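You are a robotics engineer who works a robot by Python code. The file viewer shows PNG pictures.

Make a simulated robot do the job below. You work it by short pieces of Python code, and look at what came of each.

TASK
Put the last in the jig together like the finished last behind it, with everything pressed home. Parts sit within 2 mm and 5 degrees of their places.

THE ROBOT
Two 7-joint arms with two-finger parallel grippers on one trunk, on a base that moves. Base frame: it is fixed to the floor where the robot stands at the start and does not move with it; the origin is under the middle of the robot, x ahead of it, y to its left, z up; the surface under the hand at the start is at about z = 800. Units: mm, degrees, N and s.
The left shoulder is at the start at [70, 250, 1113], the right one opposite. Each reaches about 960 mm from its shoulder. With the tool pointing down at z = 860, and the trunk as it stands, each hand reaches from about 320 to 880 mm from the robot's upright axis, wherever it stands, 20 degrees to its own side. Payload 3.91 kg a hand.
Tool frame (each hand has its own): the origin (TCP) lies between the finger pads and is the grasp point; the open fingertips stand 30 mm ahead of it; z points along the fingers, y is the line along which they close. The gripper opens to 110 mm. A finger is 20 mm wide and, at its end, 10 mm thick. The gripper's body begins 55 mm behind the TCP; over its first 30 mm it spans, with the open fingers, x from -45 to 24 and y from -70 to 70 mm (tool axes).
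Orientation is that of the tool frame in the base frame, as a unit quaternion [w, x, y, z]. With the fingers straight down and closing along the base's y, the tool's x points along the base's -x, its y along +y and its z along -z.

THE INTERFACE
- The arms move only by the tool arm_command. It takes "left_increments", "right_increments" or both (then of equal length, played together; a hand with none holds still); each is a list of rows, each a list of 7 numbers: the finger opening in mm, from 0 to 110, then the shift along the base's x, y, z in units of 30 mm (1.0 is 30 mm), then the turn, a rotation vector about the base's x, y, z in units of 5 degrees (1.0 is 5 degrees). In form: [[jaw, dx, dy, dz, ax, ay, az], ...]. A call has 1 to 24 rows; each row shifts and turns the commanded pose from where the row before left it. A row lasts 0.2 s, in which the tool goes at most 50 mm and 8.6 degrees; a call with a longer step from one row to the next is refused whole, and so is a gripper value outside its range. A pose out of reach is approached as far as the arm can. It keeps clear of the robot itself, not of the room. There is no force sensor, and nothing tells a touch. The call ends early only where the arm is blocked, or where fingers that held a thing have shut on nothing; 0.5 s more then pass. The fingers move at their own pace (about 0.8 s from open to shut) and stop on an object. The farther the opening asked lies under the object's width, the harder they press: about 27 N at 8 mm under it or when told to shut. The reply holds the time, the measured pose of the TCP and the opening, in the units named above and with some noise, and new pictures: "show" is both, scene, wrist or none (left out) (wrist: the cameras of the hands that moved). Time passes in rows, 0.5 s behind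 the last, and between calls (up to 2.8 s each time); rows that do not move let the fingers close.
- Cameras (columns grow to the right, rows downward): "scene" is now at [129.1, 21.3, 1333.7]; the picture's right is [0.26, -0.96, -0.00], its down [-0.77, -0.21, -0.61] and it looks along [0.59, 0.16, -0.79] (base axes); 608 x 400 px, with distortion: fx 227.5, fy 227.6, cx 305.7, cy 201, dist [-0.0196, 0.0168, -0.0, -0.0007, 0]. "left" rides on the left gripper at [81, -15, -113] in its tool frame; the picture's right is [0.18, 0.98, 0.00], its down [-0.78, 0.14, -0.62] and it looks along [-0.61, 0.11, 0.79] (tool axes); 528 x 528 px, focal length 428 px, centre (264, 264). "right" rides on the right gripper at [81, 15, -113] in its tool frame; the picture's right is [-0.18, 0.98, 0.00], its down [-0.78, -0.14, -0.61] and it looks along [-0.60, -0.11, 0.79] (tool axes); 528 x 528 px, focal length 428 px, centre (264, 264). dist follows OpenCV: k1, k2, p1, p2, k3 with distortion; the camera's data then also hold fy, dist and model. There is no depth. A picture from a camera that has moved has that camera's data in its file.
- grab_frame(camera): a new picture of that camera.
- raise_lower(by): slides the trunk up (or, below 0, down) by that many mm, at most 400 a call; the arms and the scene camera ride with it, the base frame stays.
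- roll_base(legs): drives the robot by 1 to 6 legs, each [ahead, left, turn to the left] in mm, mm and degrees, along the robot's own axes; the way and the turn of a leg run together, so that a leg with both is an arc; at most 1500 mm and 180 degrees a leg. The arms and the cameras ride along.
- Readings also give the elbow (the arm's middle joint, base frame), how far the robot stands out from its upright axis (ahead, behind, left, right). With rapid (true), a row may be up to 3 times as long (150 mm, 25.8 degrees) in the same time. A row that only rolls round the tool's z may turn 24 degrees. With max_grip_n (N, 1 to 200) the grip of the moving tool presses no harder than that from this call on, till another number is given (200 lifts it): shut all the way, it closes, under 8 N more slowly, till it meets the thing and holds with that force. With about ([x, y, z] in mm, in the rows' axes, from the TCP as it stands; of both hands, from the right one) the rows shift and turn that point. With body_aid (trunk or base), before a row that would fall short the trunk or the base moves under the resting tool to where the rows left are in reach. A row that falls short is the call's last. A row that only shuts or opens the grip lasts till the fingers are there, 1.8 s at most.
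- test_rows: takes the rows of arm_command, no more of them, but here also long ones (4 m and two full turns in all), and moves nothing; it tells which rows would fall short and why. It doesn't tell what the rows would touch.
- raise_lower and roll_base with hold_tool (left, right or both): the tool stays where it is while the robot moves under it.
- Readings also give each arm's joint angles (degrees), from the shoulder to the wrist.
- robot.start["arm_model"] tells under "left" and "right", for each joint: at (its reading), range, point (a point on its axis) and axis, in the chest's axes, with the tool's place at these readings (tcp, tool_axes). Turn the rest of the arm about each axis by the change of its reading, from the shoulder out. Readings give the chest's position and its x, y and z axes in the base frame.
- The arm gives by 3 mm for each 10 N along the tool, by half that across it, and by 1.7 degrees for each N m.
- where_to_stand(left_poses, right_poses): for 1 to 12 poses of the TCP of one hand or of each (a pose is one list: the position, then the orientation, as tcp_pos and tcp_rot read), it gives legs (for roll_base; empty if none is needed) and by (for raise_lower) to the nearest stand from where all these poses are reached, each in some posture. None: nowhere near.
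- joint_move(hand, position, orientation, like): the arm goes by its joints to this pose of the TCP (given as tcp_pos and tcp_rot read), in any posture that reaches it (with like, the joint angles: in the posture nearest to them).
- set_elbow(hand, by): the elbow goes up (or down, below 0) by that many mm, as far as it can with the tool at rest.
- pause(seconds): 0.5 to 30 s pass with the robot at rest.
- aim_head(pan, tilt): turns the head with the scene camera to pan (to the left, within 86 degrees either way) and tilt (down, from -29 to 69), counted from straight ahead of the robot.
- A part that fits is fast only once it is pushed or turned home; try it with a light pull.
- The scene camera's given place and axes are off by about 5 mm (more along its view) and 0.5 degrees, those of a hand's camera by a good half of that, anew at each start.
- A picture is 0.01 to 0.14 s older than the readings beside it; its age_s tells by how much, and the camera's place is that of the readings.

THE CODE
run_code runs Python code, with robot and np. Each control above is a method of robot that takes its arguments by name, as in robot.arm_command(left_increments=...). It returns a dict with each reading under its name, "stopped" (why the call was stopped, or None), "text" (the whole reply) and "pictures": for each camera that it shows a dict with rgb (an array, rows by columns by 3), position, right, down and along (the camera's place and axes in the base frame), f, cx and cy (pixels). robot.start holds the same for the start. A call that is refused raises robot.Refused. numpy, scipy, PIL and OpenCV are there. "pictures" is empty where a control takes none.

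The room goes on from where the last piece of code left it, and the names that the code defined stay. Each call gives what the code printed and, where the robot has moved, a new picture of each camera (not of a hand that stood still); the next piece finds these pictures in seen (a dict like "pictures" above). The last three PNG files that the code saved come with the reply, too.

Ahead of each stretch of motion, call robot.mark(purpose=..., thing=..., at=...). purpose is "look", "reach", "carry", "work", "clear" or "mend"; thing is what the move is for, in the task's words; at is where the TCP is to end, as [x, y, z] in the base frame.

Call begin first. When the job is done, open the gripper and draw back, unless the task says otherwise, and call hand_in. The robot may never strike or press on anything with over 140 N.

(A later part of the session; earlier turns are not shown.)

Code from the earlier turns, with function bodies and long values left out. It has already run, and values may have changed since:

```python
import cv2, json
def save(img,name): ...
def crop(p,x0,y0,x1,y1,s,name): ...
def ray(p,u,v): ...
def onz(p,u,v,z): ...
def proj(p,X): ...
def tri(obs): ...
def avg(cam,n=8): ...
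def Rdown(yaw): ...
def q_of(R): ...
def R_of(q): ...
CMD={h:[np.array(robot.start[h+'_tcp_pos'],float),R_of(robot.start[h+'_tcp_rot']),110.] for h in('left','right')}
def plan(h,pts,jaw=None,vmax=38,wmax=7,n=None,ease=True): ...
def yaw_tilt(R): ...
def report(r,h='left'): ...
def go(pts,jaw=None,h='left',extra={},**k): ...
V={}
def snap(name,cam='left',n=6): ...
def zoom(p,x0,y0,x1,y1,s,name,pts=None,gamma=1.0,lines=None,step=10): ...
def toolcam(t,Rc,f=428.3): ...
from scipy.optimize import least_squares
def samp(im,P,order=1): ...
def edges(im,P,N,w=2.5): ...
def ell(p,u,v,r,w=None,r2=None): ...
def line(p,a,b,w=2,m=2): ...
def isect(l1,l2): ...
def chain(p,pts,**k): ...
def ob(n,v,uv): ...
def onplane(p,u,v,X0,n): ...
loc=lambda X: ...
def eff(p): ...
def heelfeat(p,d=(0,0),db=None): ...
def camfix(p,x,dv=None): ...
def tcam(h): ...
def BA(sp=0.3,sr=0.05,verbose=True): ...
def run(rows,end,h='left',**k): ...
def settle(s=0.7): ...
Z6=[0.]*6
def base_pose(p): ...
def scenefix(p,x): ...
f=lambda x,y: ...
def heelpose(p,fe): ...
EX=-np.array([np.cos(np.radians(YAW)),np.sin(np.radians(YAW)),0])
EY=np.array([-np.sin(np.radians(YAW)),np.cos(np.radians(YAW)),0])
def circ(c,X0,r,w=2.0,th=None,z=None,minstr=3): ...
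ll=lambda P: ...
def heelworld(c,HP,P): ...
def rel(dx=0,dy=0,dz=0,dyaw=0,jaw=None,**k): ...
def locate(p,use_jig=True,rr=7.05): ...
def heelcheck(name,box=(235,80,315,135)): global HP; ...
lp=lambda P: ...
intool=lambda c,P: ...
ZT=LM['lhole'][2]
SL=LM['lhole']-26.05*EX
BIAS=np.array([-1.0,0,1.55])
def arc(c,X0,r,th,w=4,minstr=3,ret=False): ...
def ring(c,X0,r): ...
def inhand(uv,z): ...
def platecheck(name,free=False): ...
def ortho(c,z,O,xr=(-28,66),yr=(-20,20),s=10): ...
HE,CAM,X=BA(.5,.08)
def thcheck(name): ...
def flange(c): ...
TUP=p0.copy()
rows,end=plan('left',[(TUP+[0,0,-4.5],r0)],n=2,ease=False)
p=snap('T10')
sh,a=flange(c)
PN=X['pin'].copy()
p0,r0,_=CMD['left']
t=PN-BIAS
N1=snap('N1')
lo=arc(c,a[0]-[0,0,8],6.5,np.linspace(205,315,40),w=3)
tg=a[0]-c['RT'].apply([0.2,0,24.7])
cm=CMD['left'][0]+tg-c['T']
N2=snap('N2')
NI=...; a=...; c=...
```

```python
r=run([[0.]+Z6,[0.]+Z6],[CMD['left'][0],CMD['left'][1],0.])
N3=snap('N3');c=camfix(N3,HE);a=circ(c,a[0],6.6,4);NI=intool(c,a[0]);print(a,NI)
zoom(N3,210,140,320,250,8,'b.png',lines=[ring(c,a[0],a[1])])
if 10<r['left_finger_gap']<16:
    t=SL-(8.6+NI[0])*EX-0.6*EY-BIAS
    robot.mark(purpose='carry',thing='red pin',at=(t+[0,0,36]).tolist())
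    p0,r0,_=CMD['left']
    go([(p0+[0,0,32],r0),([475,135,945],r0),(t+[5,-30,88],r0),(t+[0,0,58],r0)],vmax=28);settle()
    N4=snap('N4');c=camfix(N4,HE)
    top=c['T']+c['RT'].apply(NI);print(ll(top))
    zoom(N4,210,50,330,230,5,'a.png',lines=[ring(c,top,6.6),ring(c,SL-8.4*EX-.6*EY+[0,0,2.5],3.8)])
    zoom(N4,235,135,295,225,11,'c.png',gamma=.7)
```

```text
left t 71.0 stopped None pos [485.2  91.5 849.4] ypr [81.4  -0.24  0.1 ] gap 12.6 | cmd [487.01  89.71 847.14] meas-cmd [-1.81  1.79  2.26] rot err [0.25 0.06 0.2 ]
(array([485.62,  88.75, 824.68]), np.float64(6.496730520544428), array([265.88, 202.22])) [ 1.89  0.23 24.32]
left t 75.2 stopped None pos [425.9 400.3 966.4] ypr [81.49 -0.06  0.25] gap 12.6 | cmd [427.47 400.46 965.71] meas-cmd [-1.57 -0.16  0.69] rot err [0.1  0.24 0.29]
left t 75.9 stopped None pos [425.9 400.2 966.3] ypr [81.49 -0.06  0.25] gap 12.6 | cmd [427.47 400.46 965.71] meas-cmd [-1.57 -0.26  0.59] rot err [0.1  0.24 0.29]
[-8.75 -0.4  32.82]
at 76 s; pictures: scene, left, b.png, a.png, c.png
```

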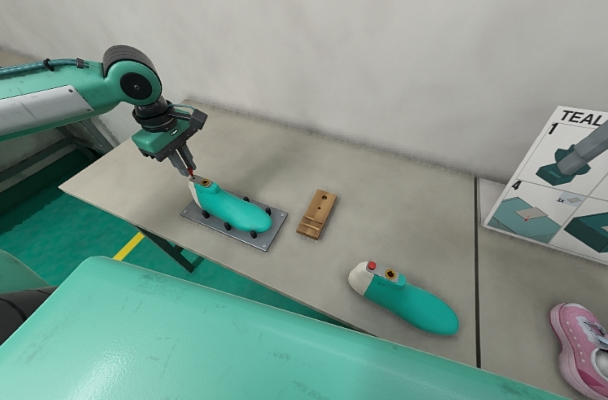

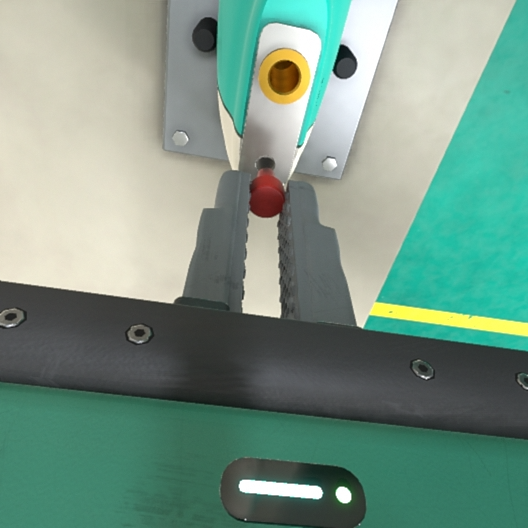

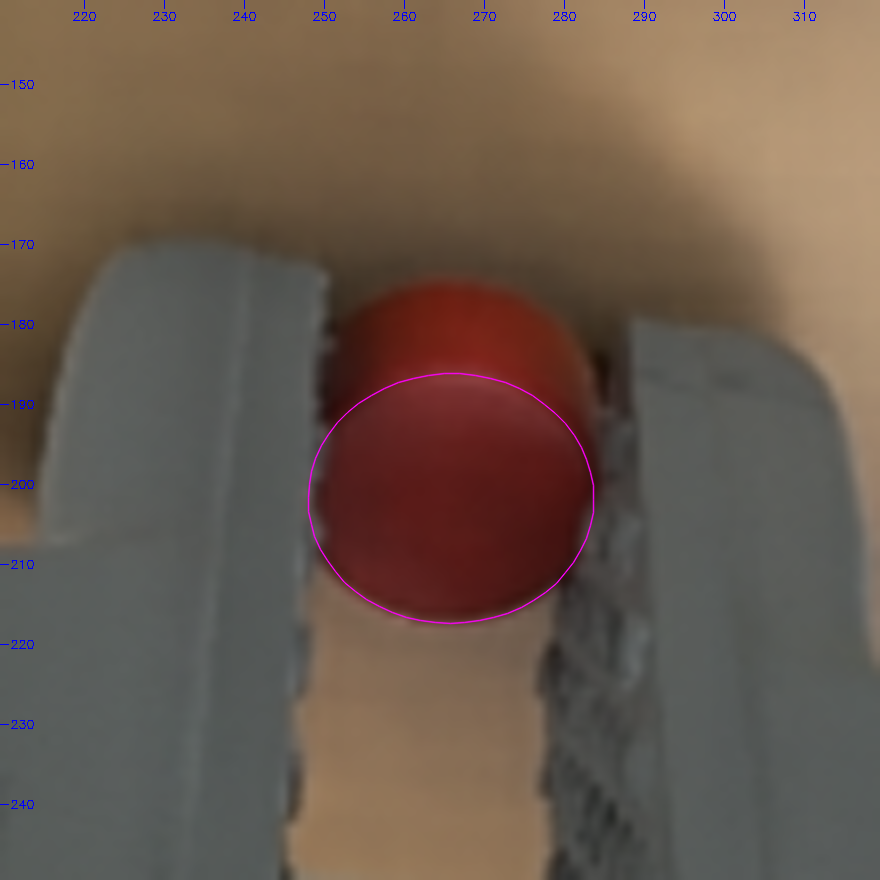

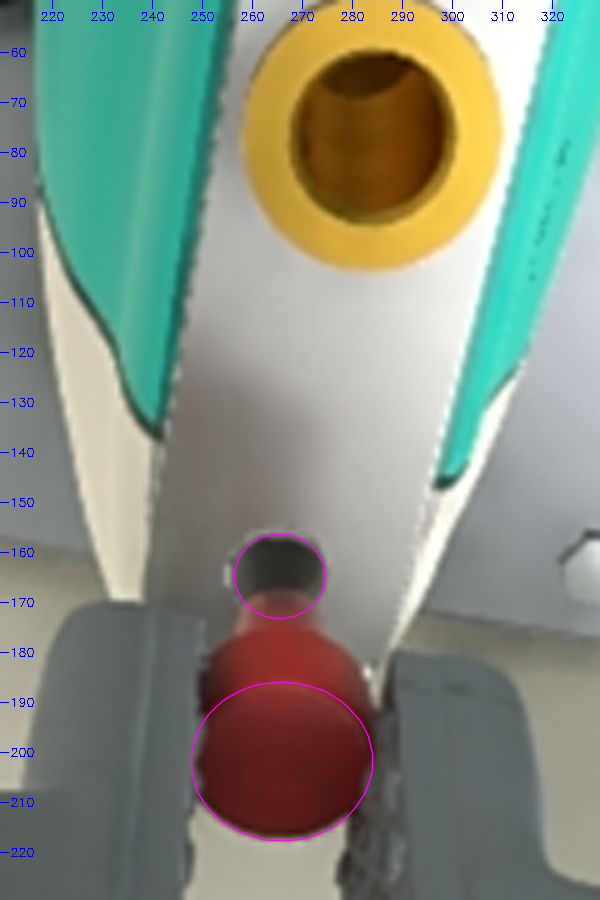

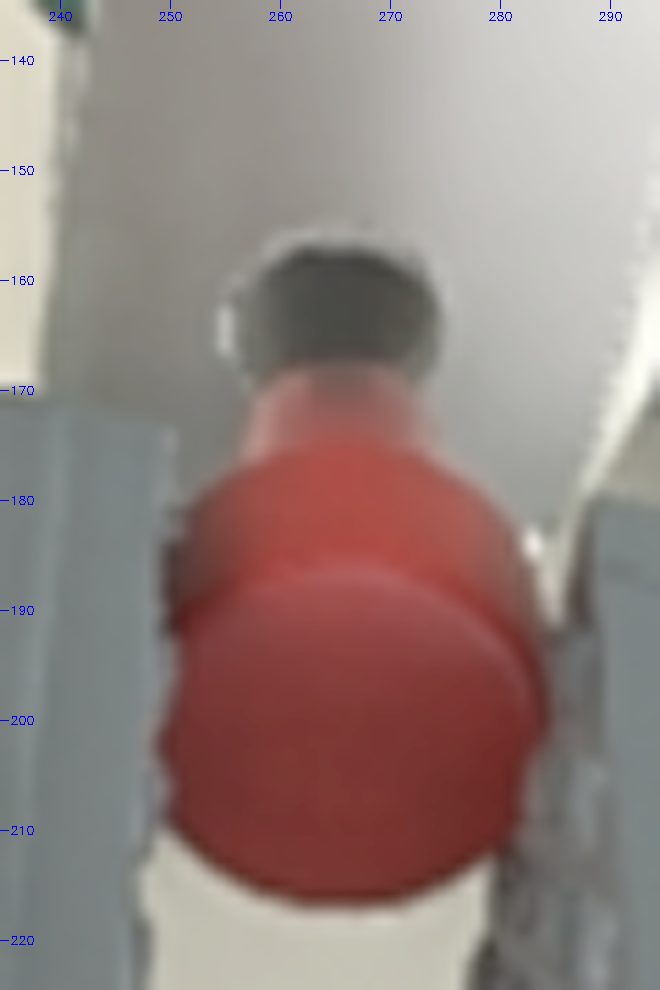

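```python
ZP=ZT+2.8
sh=arc(c,SL-8.4*EX-.6*EY+[0,0,2.8],3.8,np.linspace(170,350,40),w=2);print('hole',ll(sh),ll(onz(c,265,164.8,ZP)))
for L in(20,22,24):
    print(L,ll(onz(c,265.2,167.3,top[2]-L))-[3.35,.5,0],ll(arc(c,top-[0,0,L],3.35,np.linspace(205,330,30),w=2)))
fl=circ(c,onz(c,283.7,76.5,ZT+5.5),9.5,3,th=np.linspace(-20,185,60));print(fl,ll(fl[0]))
for z in(4,5,6,7,8):
    c10=camfix(V['T10'],HE);s10=circ(c10,SL-8*EX-.7*EY+[0,0,2.8],3.8,5)[0];f10=circ(c10,np.r_[(s10+36*EX)[:2],ZT+6],9.5,4,th=np.linspace(-20,185,60))
    print(z,(onz(c,*fl[2],ZT+z)-sh)@EX,(onz(c10,*f10[2],ZT+z)-s10)@EX)
zoom(N4,235,135,295,225,11,'c.png',gamma=.7,lines=[ring(c,sh,3.8),ring(c,top-[0,0,22],3.35),ring(c,top-[0,0,8],6.9)])
```

```text
hole [-8.42 -0.69  2.8 ] [-8.27 -0.82  2.8 ]
20 [-8.03 -1.92 12.82] [-7.89 -0.75 12.82]
22 [-8.96 -1.74 10.82] [-8.82 -0.56 10.82]
24 [-9.9  -1.57  8.82] [-9.74 -0.37  8.82]
(array([420.64, 362.71, 914.76]), np.float64(9.34867899707857), array([284.03,  77.46])) [27.71 -0.62  5.5 ]
4 35.75791012638662 34.90565482042739
5 36.00729047051251 35.46040434894813
6 36.25667081463834 36.01515387746886
7 36.50605115876423 36.569903405989535
8 36.75543150289011 37.124652934510216
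at 76 s; pictures: c.png
```

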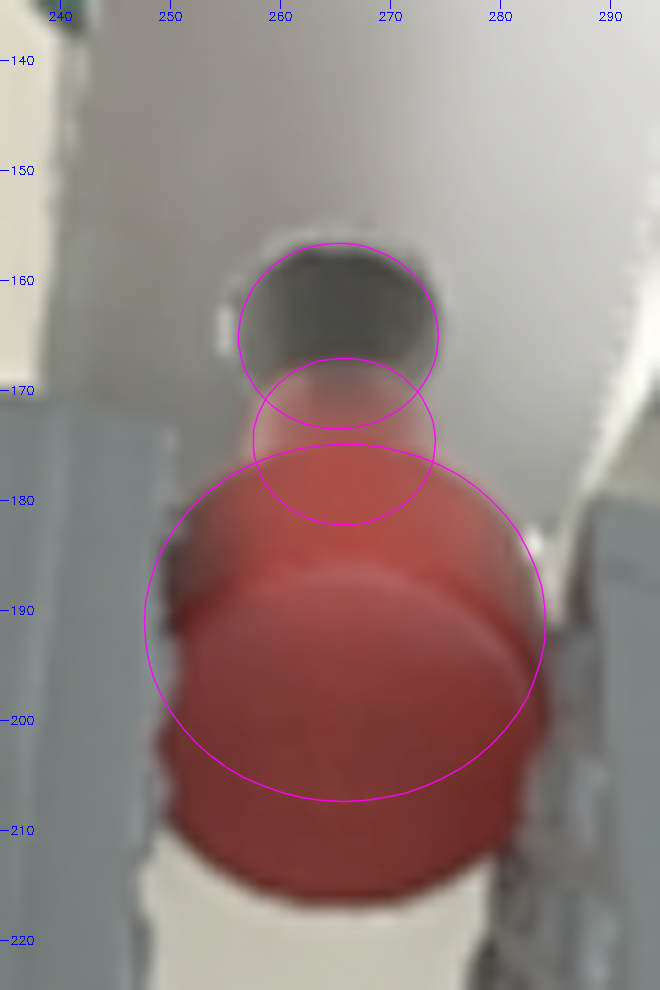

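```python
TIP=intool(c,arc(c,top-[0,0,22],3.35,np.linspace(205,330,30),w=2));DF=fl[0]-sh
def pincheck(name,loaded=False):
    p=snap(name);p['loaded']=loaded;c=camfix(p,HE);top=c['T']+c['RT'].apply(NI);tip=c['T']+c['RT'].apply(TIP)
    f_=circ(c,fl[0],9.35,5,th=np.linspace(-20,185,60));h=f_[0]-DF
    print('flange px',f_[2],'r',f_[1],'hole',ll(h),'tip',ll(tip),'top',ll(top),'head px',proj(c,arc(c,top,6.5,np.linspace(30,130,30),w=3)))
    zoom(p,235,135,295,225,11,'a.png',gamma=.7);zoom(p,200,40,340,240,5,'b.png');return c
rel(0.1,-0.1,-6.5,vmax=4);settle(0.5)
c=pincheck('N5')
```

```text
left t 76.8 stopped None pos [425.8 401.1 960.7] ypr [81.49 -0.06  0.25] gap 12.6 | cmd [427.56 400.35 959.21] meas-cmd [-1.76  0.75  1.49] rot err [0.1  0.24 0.29]
left t 77.3 stopped None pos [425.8 401.  960.7] ypr [81.49 -0.06  0.25] gap 12.6 | cmd [427.56 400.35 959.21] meas-cmd [-1.76  0.65  1.49] rot err [0.1  0.24 0.29]
flange px [285.11  82.14] r 9.357133660040024 hole [-8.52 -0.63  2.8 ] tip [-9.09 -0.66  4.3 ] top [-9.04 -0.51 26.3 ] head px [[265.52 202.25]]
at 77 s; pictures: scene, left, a.png, b.png
```

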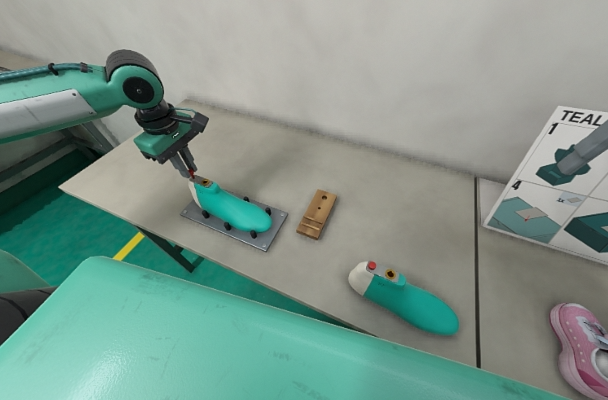

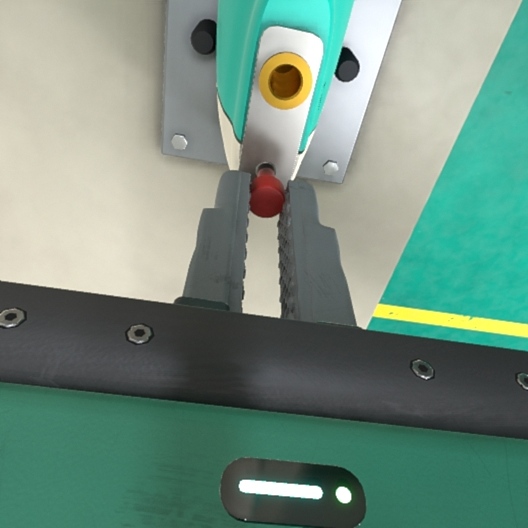

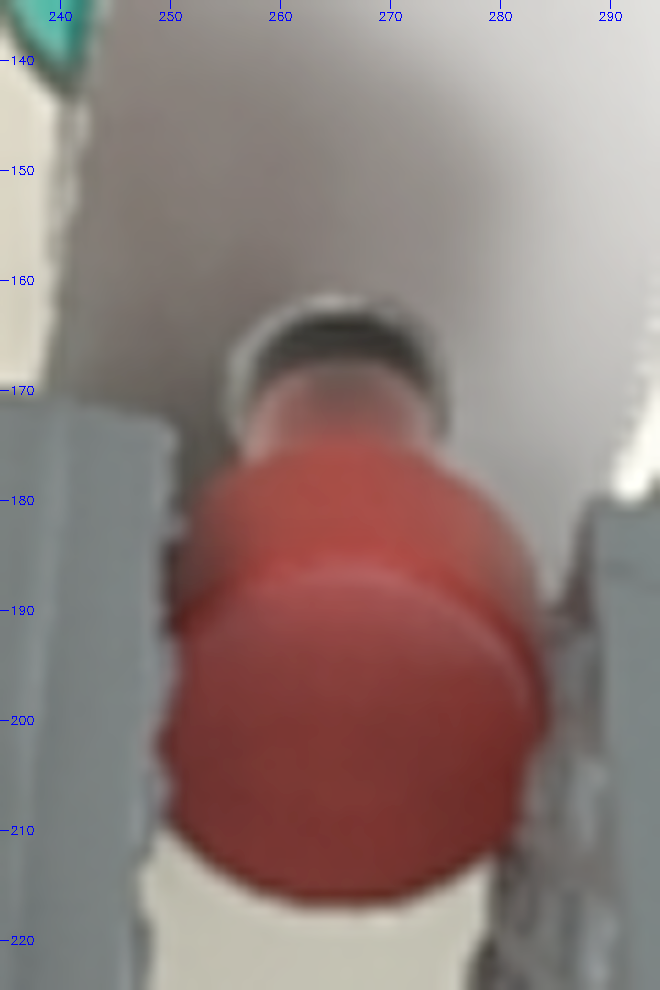

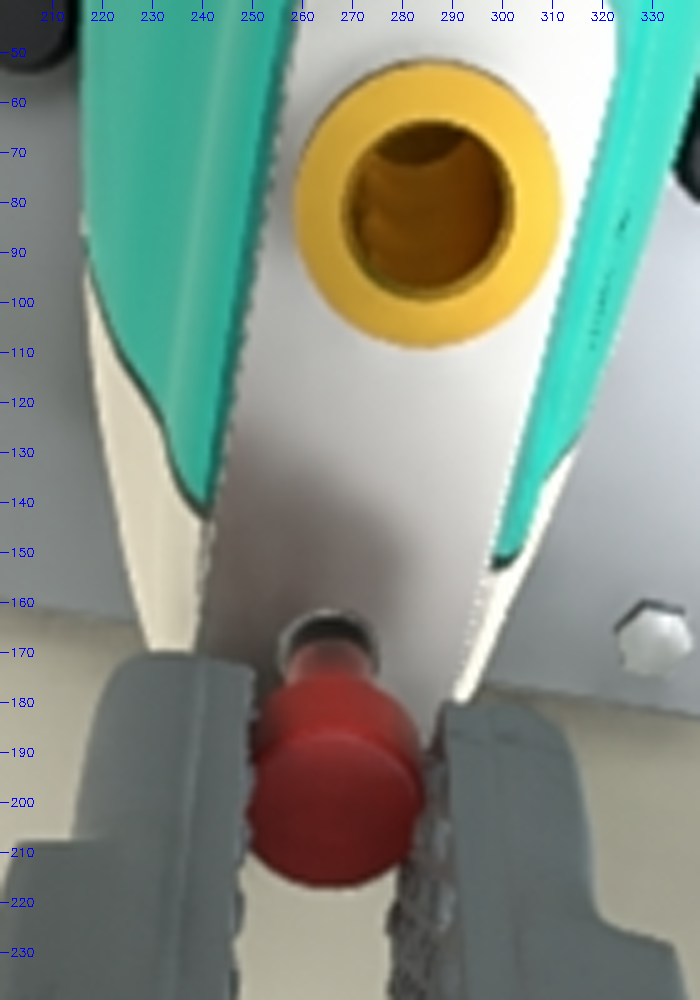

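```python
robot.mark(purpose='work',thing='red pin',at=[426,400,944])
p0,r0,_=CMD['left'];d=0.5*EX
go([(p0+d+[0,0,-.5],r0),(p0+d+[0,0,-7.5],r0)],vmax=2)
c=pincheck('N6')
```

```text
left t 78.6 stopped None pos [425.2 400.1 955.1] ypr [81.49 -0.07  0.09] gap 12.6 | cmd [427.48 399.85 951.71] meas-cmd [-2.28  0.25  3.39] rot err [0.09 0.07 0.29]
flange px [286.48  89.68] r 9.314942906093775 hole [-8.61 -0.2   2.8 ] tip [-8.29 -0.68 -1.18] top [-8.23 -0.5  20.82] head px [[265.47 202.25]]
at 79 s; pictures: scene, left, a.png, b.png
```

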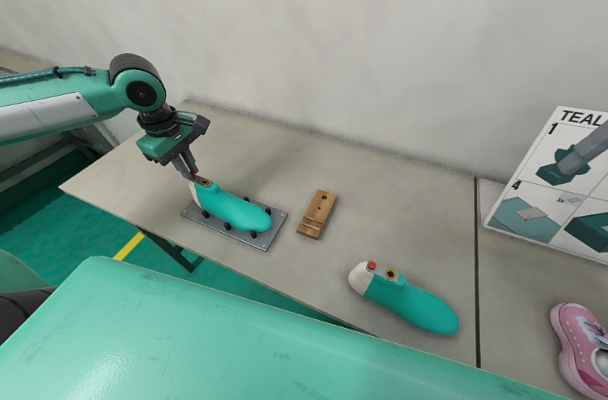

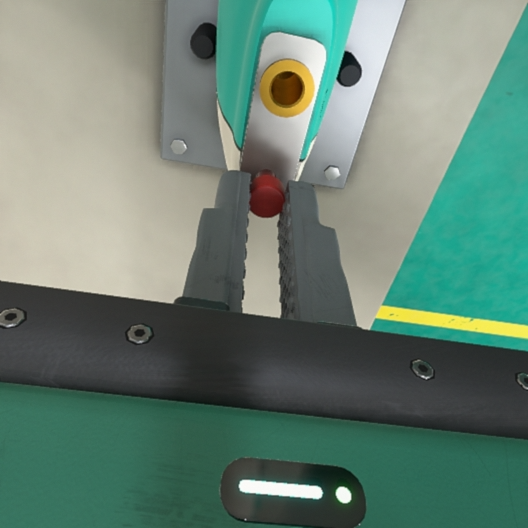

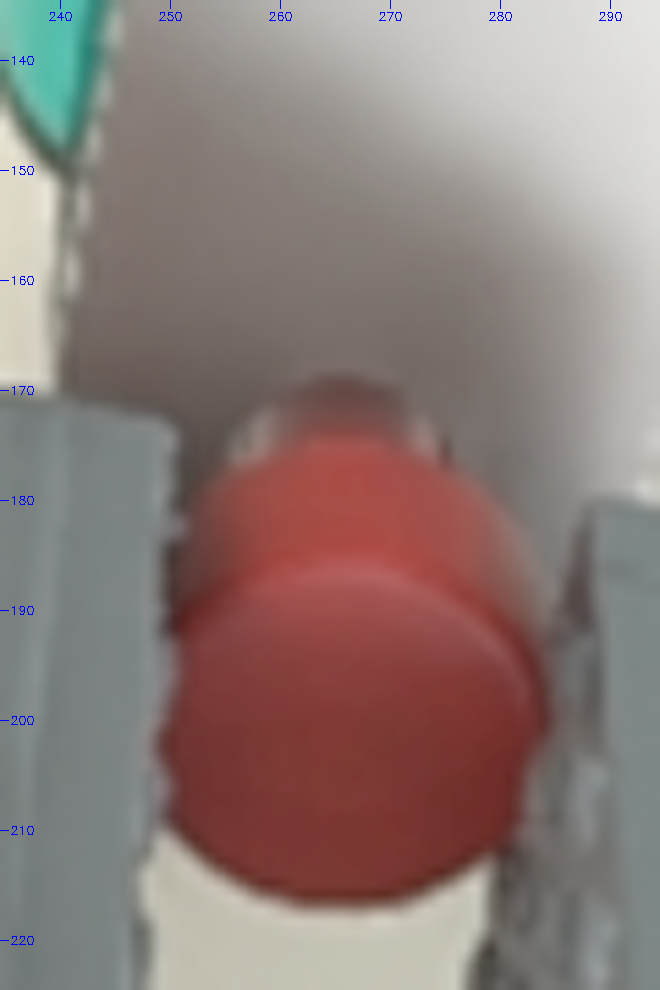

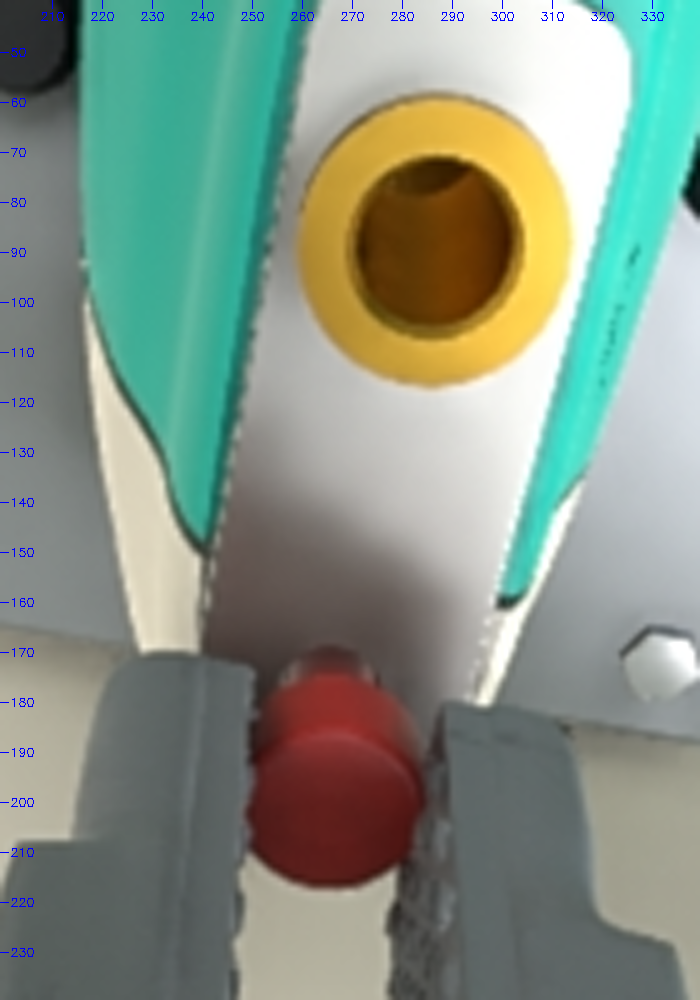

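```python
def track(ref,cref,p,c0,pts3,half=9,verbose=False):
    """refine camera translation of p by aligning level patches around 3D points with the reference view"""
    g=np.arange(-half,half+.01,.4);G=np.stack(np.meshgrid(g,g),-1).reshape(-1,2);G=np.c_[G,np.zeros(len(G))]
    A_=cv2.GaussianBlur(ref['rgb'].astype(np.float32),(0,0),.8);B_=cv2.GaussianBlur(p['rgb'].astype(np.float32),(0,0),.8);uv=[]
    nz=lambda s:(s-s.mean(0))/(s-s.mean(0)).std()
    for P in pts3:
        t_=nz(samp(A_,proj(cref,P+G)))
        s=least_squares(lambda x:(nz(samp(B_,proj(c0,P+G)+x))-t_).ravel(),[0.01,0.01],diff_step=None,x_scale=1);uv.append(proj(c0,P)[0]+s.x)
    s=least_squares(lambda x:np.r_[(proj(camfix(p,HE,x),pts3)-uv).ravel()/.2,x[3:]/.1],np.zeros(6))
    print('track',s.x,'res',s.fun[:-3]*.2);return camfix(p,HE,s.x)
c4=camfix(N4,HE);zj=X['jigFL'][2]
REF=np.array([fl[0],onz(c4,180.5,138,zj+2),onz(c4,329.5,163.5,zj+2),onz(c4,345,66,zj+22),onz(c4,204,40,zj+22),onz(c4,268,27,ZP)])
for v in('N5','N6'):
    cc=track(N4,c4,V[v],camfix(V[v],HE),REF);print(v,'tip',ll(cc['T']+cc['RT'].apply(TIP)))
```

```text
track [ 0.01 -0.24  0.5   0.04 -0.05  0.04] res [ 0.03 -0.08 -0.15  0.    0.08  0.04 -0.07 -0.12  0.09  0.1  -0.01  0.06]
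N5 tip [-8.9  -0.74  4.8 ]
track [ 0.46 -0.33  0.46  0.06  0.01  0.11] res [ 0.29 -0.07 -0.02  0.05 -0.    0.01 -0.02 -0.06  0.09  0.05 -0.31  0.04]
N6 tip [-8.08 -1.18 -0.72]
at 79 s; pictures: none, as the robot has not moved
```

```python
p0,r0,_=CMD['left'];d=-0.8*EX+0.45*EY
rows,end=plan('left',[(p0+d+[0,0,1.6],r0)]);CMD['left']=end
r2,end=plan('left',[(p0+d+[0,0,-3],r0)],n=2,ease=False)
run(rows+[[0.]+Z6]+r2,end)
c=pincheck('N7');cc=track(N4,c4,V['N7'],c,REF);print('tip',ll(cc['T']+cc['RT'].apply(TIP)))
```

```text
left t 79.8 stopped None pos [424.7 401.  949.6] ypr [81.49 -0.06  0.25] gap 12.6 | cmd [427.16 400.71 948.71] meas-cmd [-2.46  0.29  0.89] rot err [0.1  0.24 0.29]
flange px [286.97  90.03] r 9.379067100028466 hole [-8.46  0.26  2.8 ] tip [-9.33  0.07 -5.82] top [-9.27  0.21 16.18] head px [[265.51 202.25]]
track [ 0.93 -0.42  0.13  0.14 -0.02  0.07] res [ 0.16  0.79  0.27  0.06 -0.21 -0.17 -0.22  0.03  0.15  0.22 -0.14 -0.85]
tip [-9.16 -0.91 -5.7 ]
at 80 s; pictures: scene, left, a.png, b.png
```

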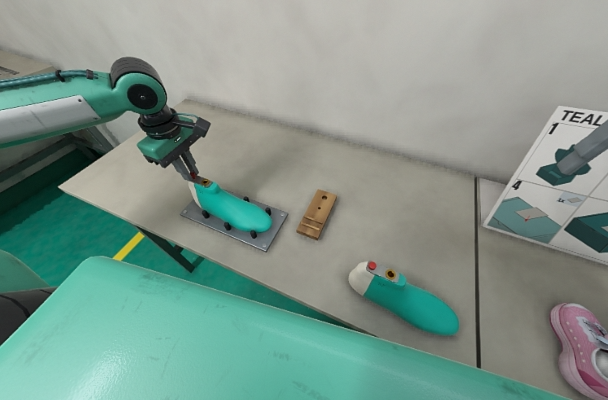

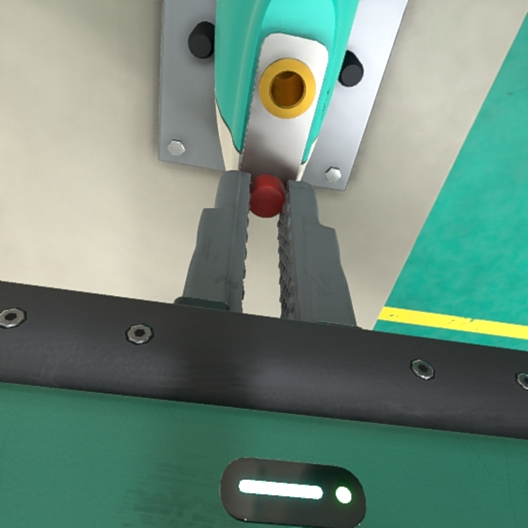

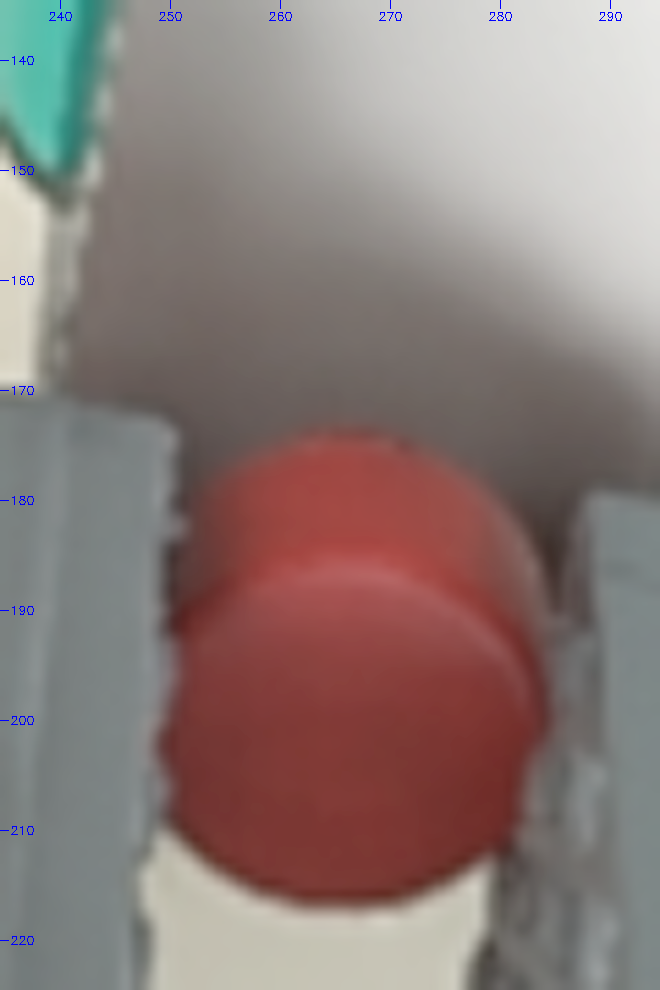

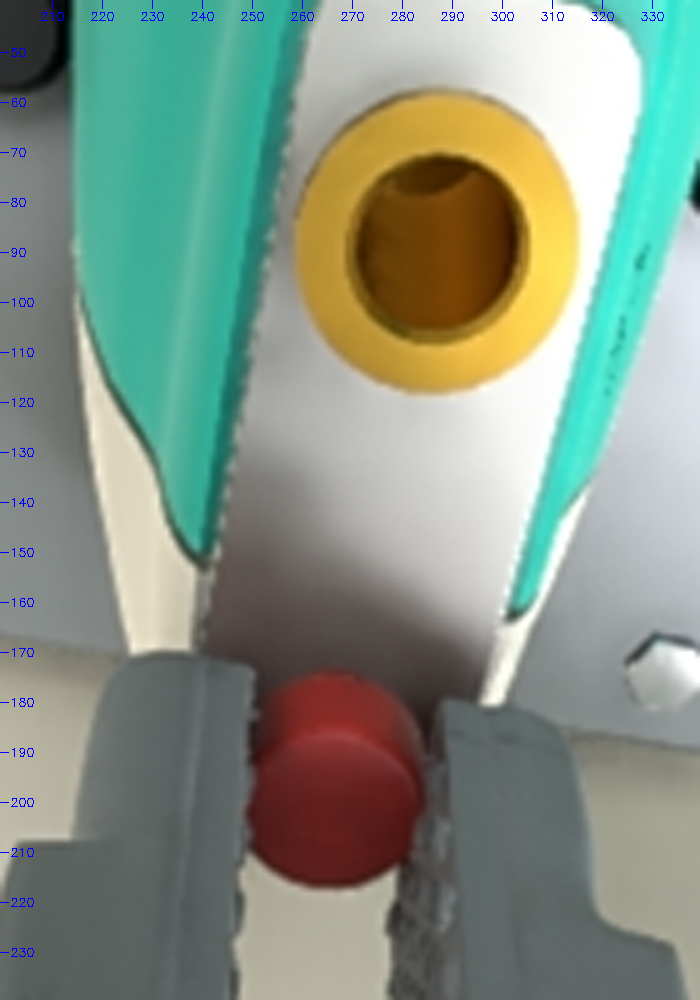

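```python
NUP=CMD['left'][0].copy()
p0,r0,_=CMD['left'];d=0.7*EX+0.1*EY
go([(p0+d+[0,0,-3],r0),(p0+d+[0,0,-16],r0)],vmax=3.5)
c=pincheck('N8',True);cc=track(N4,c4,V['N8'],c,REF[:5]);print('top',ll(cc['T']+cc['RT'].apply(NI)))
```

```text
left t 81.1 stopped None pos [426.6 400.3 943. ] ypr [81.4  -0.16  0.01] gap 12.6 | cmd [426.95 400.04 932.71] meas-cmd [-0.35  0.26 10.29] rot err [ 0.16 -0.01  0.2 ]
flange px [287.17  98.76] r 9.355771697687496 hole [-8.57 -0.82  2.8 ] tip [ -8.76  -1.08 -12.68] top [-8.66 -0.82  9.32] head px [[265.45 202.26]]
track [-0.29 -0.36  0.89  0.07 -0.04  0.17] res [ 0.06 -0.05 -0.04 -0.03  0.29  0.04 -0.23 -0.08 -0.06  0.15]
top [-8.29 -0.61 10.21]
at 81 s; pictures: scene, left, a.png, b.png
```

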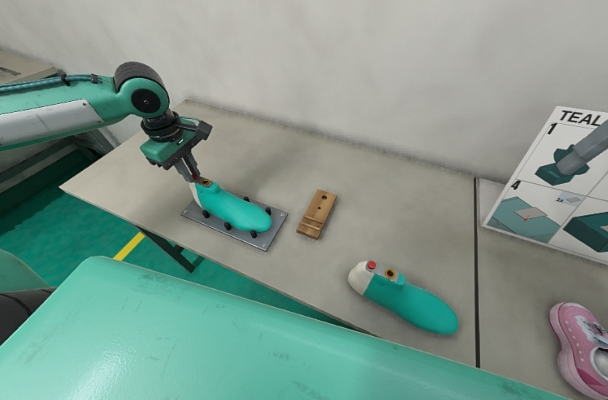

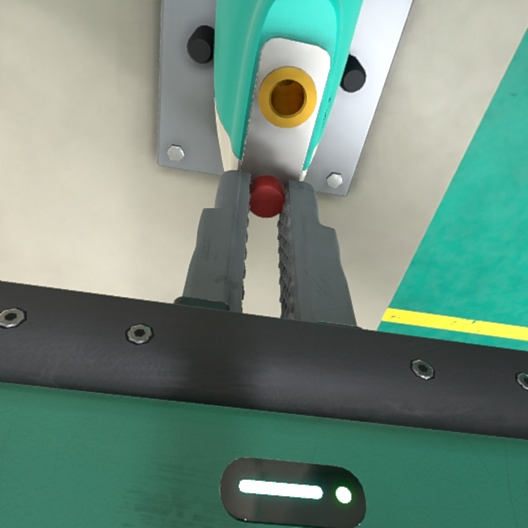

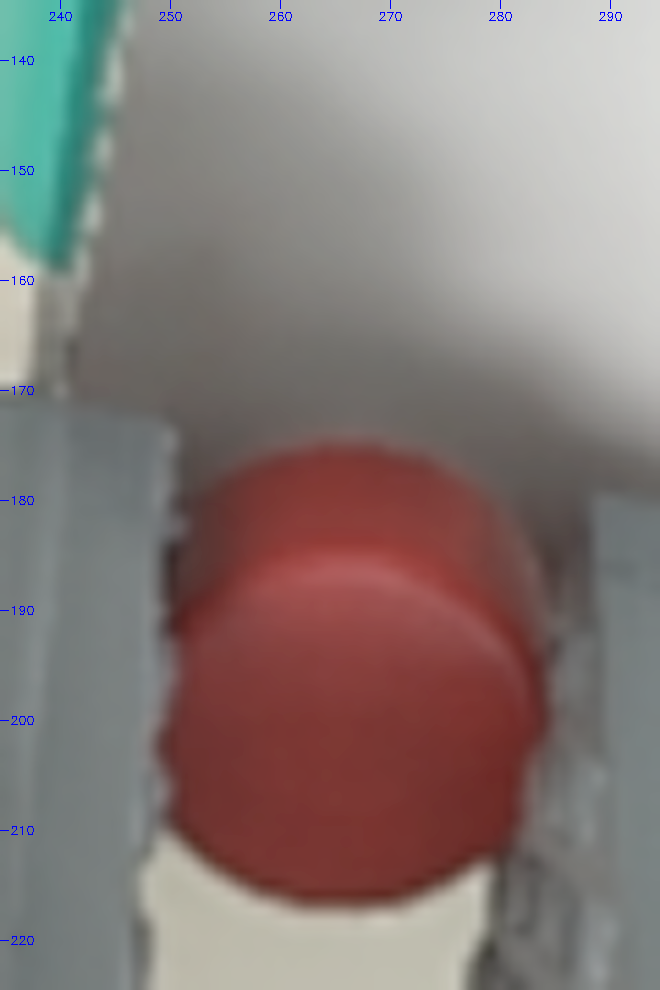

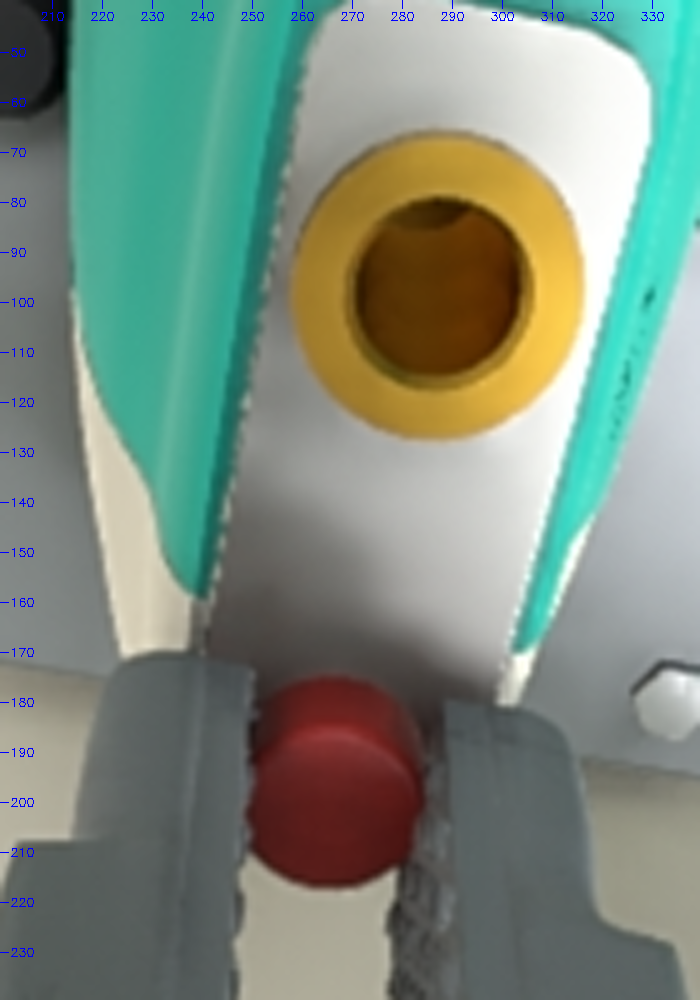

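```python
rel(0,0,12.6,vmax=5);settle(0.5)
c=pincheck('N9',True);cc=track(N4,c4,V['N9'],c,REF[1:5]);print('top',ll(cc['T']+cc['RT'].apply(NI)))
cc=track(N4,c4,V['N8'],camfix(V['N8'],HE),REF[1:5]);print('top before',ll(cc['T']+cc['RT'].apply(NI)))
```

```text
left t 82.4 stopped None pos [425.7 400.1 947.6] ypr [81.4  -0.07  0.09] gap 12.6 | cmd [426.95 400.04 945.31] meas-cmd [-1.25  0.06  2.29] rot err [0.09 0.07 0.2 ]
left t 82.9 stopped None pos [425.6 400.1 947.7] ypr [81.4  -0.07  0.09] gap 12.6 | cmd [426.95 400.04 945.31] meas-cmd [-1.35  0.06  2.39] rot err [0.09 0.07 0.2 ]
flange px [287.05  95.47] r 9.393746705229617 hole [-8.34 -0.09  2.8 ] tip [-8.13 -0.51 -7.95] top [-8.05 -0.34 14.05] head px [[265.49 202.26]]
track [ 0.46  0.17 -0.1  -0.02 -0.05  0.16] res [-0.27  0.02  0.3  -0.13 -0.15 -0.11  0.13  0.19]
top [-8.29 -0.79 13.95]
track [-0.17 -0.26  0.92  0.02  0.01  0.18] res [-0.05 -0.    0.28  0.04 -0.2  -0.13  0.01  0.11]
top before [-8.39 -0.7  10.25]
at 83 s; pictures: scene, left, a.png, b.png
```

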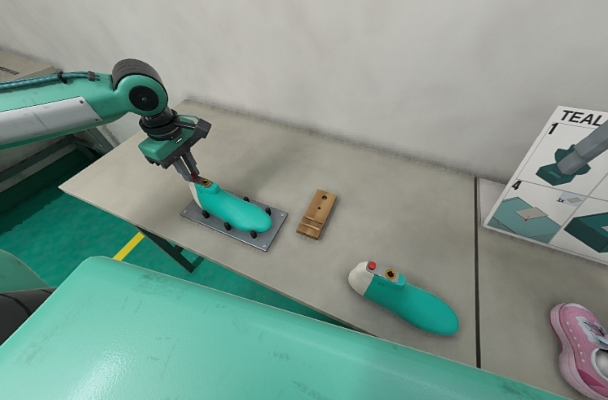

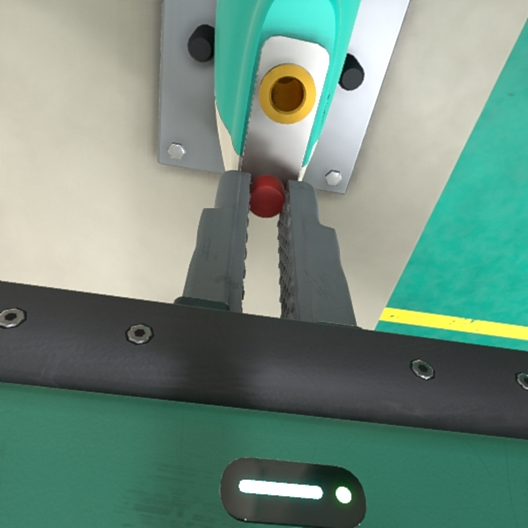

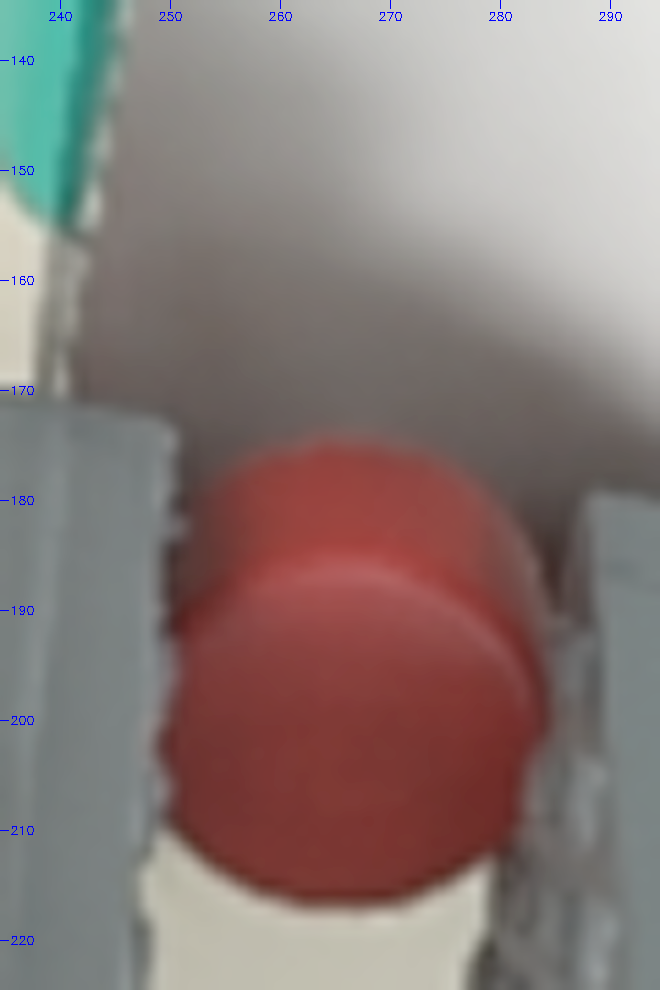

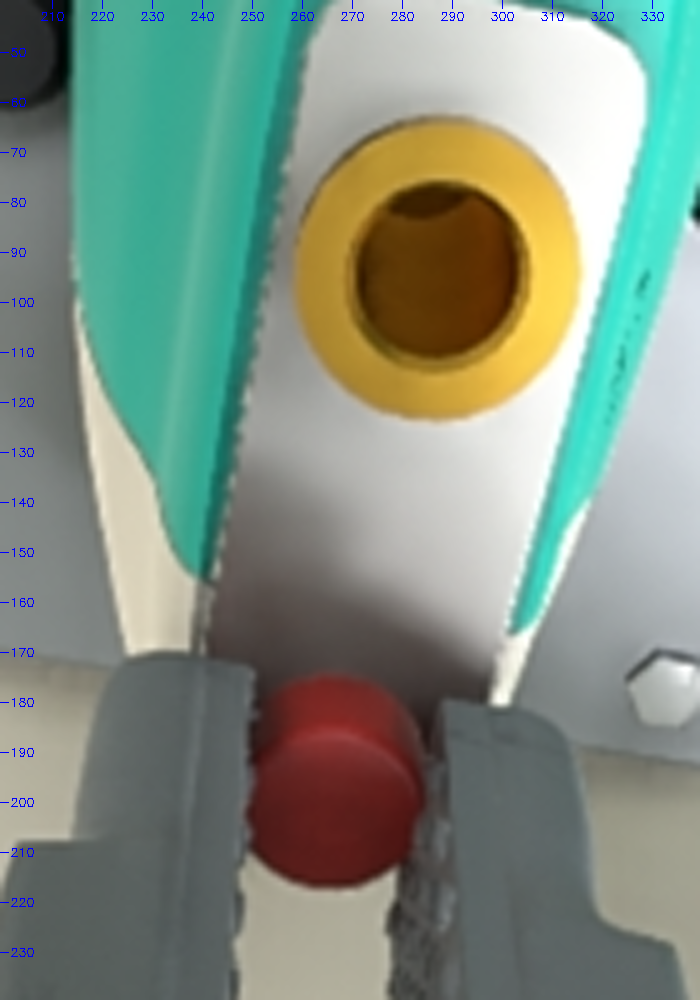

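```python
robot.mark(purpose='mend',thing='red pin',at=[426,400,961])
rel(0,0,15,vmax=6);settle(0.5)
c=pincheck('N10');cc=track(N4,c4,V['N10'],c,REF[:5]);print('top',ll(cc['T']+cc['RT'].apply(NI)),'tip',ll(cc['T']+cc['RT'].apply(TIP)))
print('plate hole',ll(arc(cc,sh,3.8,np.linspace(180,340,40),w=2)))
zoom(V['N10'],245,150,285,185,20,'a.png',gamma=.7)
```

```text
left t 83.9 stopped None pos [425.  400.9 961.8] ypr [81.4  -0.14  0.34] gap 12.6 | cmd [426.95 400.04 960.31] meas-cmd [-1.95  0.86  1.49] rot err [0.19 0.31 0.2 ]
left t 84.4 stopped None pos [425.1 400.8 961.8] ypr [81.4  -0.14  0.34] gap 12.6 | cmd [426.95 400.04 960.31] meas-cmd [-1.85  0.76  1.49] rot err [0.19 0.31 0.2 ]
flange px [284.97  82.99] r 9.382253833422759 hole [-8.9   0.06  2.8 ] tip [-8.75 -0.15  5.98] top [-8.67  0.   27.98] head px [[265.51 202.26]]
track [ 0.61 -0.62  0.15 -0.02  0.01  0.12] res [ 0.03  0.   -0.07 -0.1   0.35 -0.03 -0.21  0.01 -0.04  0.08]
top [-8.14 -0.7  28.13] tip [-8.21 -0.85  6.13]
plate hole [-7.72 -0.79  2.8 ]
at 84 s; pictures: scene, left, b.png, a.png
```

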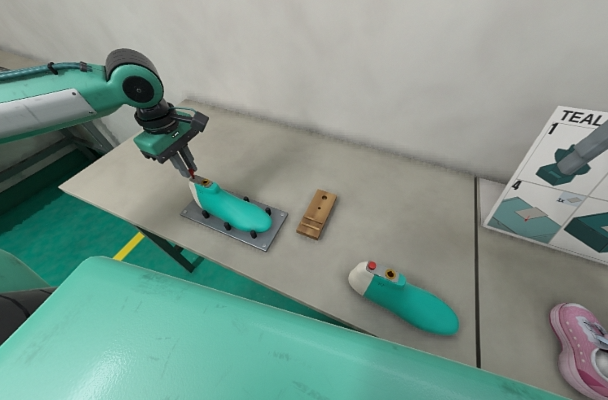

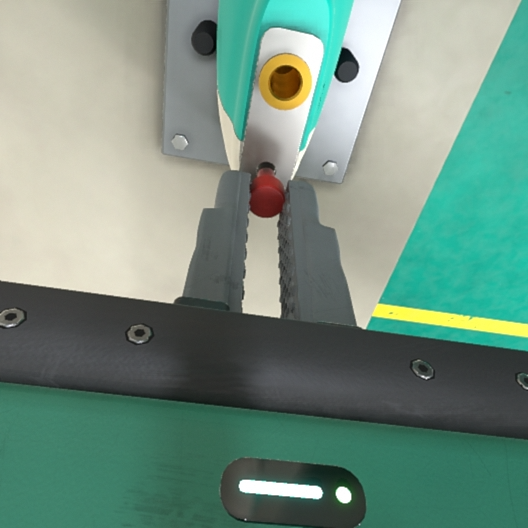

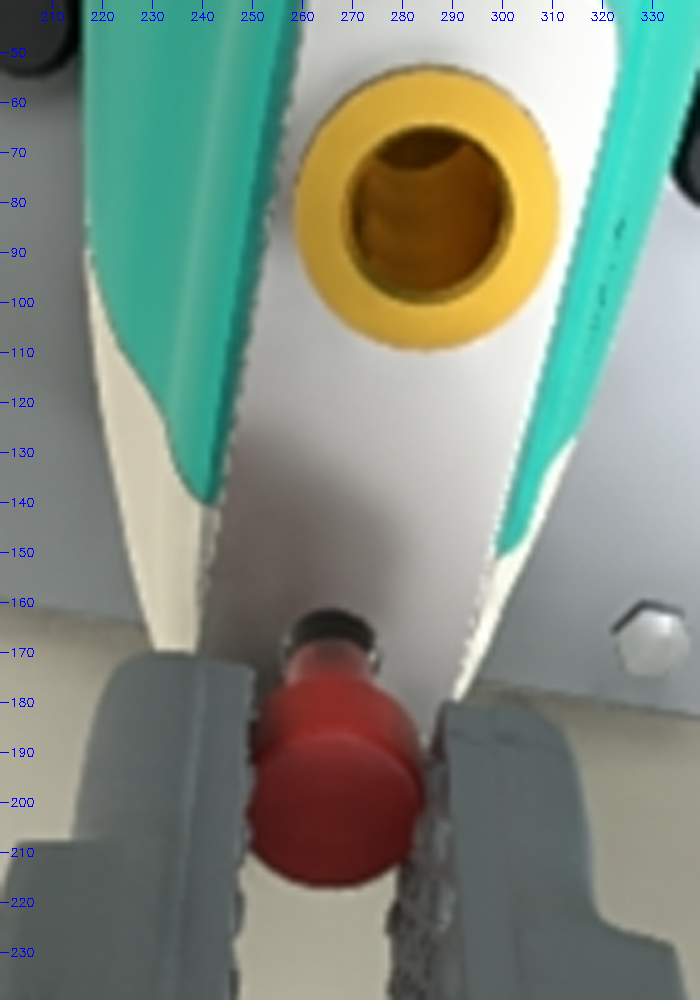

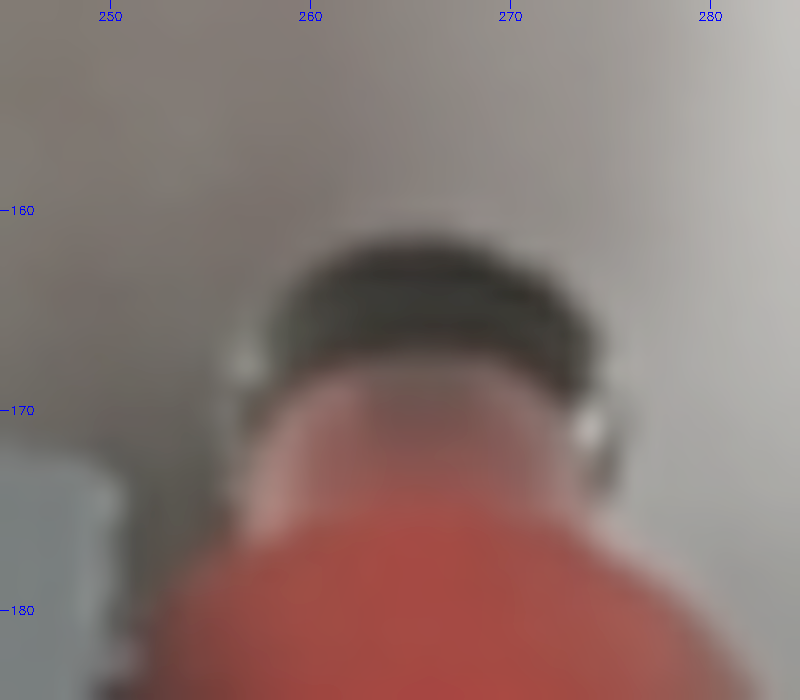

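```python
LOG=[]
def ptop(name):
    p=snap(name);p['loaded']=True;c=camfix(p,HE);cc=track(N4,c4,p,c,REF[:5]);t=ll(cc['T']+cc['RT'].apply(NI))
    f_=circ(cc,fl[0],9.35,3,th=np.linspace(-20,185,60))
    print(name,'cmd z',CMD['left'][0][2].round(2),'free top',(CMD['left'][0][2]-932.4).round(2),'top',t,'flange px',f_[2],'head px',proj(cc,arc(cc,cc['T']+cc['RT'].apply(NI),6.5,np.linspace(30,130,30),w=3)));return p
robot.mark(purpose='work',thing='red pin',at=[426,400,944])
rel(0.15,0,-17.6,vmax=3.5);settle(0.5)
p=ptop('N11');zoom(p,200,40,340,240,5,'b.png')
```

```text
left t 86.2 stopped None pos [425.1 400.9 945. ] ypr [81.4  -0.15  0.17] gap 12.6 | cmd [426.93 399.89 942.71] meas-cmd [-1.83  1.01  2.29] rot err [0.17 0.15 0.2 ]
left t 86.7 stopped None pos [425.1 400.9 945. ] ypr [81.4  -0.15  0.17] gap 12.6 | cmd [426.93 399.89 942.71] meas-cmd [-1.83  1.01  2.29] rot err [0.17 0.15 0.2 ]
track [ 0.39 -0.33  0.03 -0.   -0.08  0.16] res [ 0.05 -0.04 -0.29 -0.08  0.4  -0.14 -0.2  -0.03  0.05  0.25]
N11 cmd z 942.71 free top 10.31 top [-8.32 -0.79 11.23] flange px [287.53  97.97] head px [[265.5  202.26]]
at 87 s; pictures: scene, left, b.png
```

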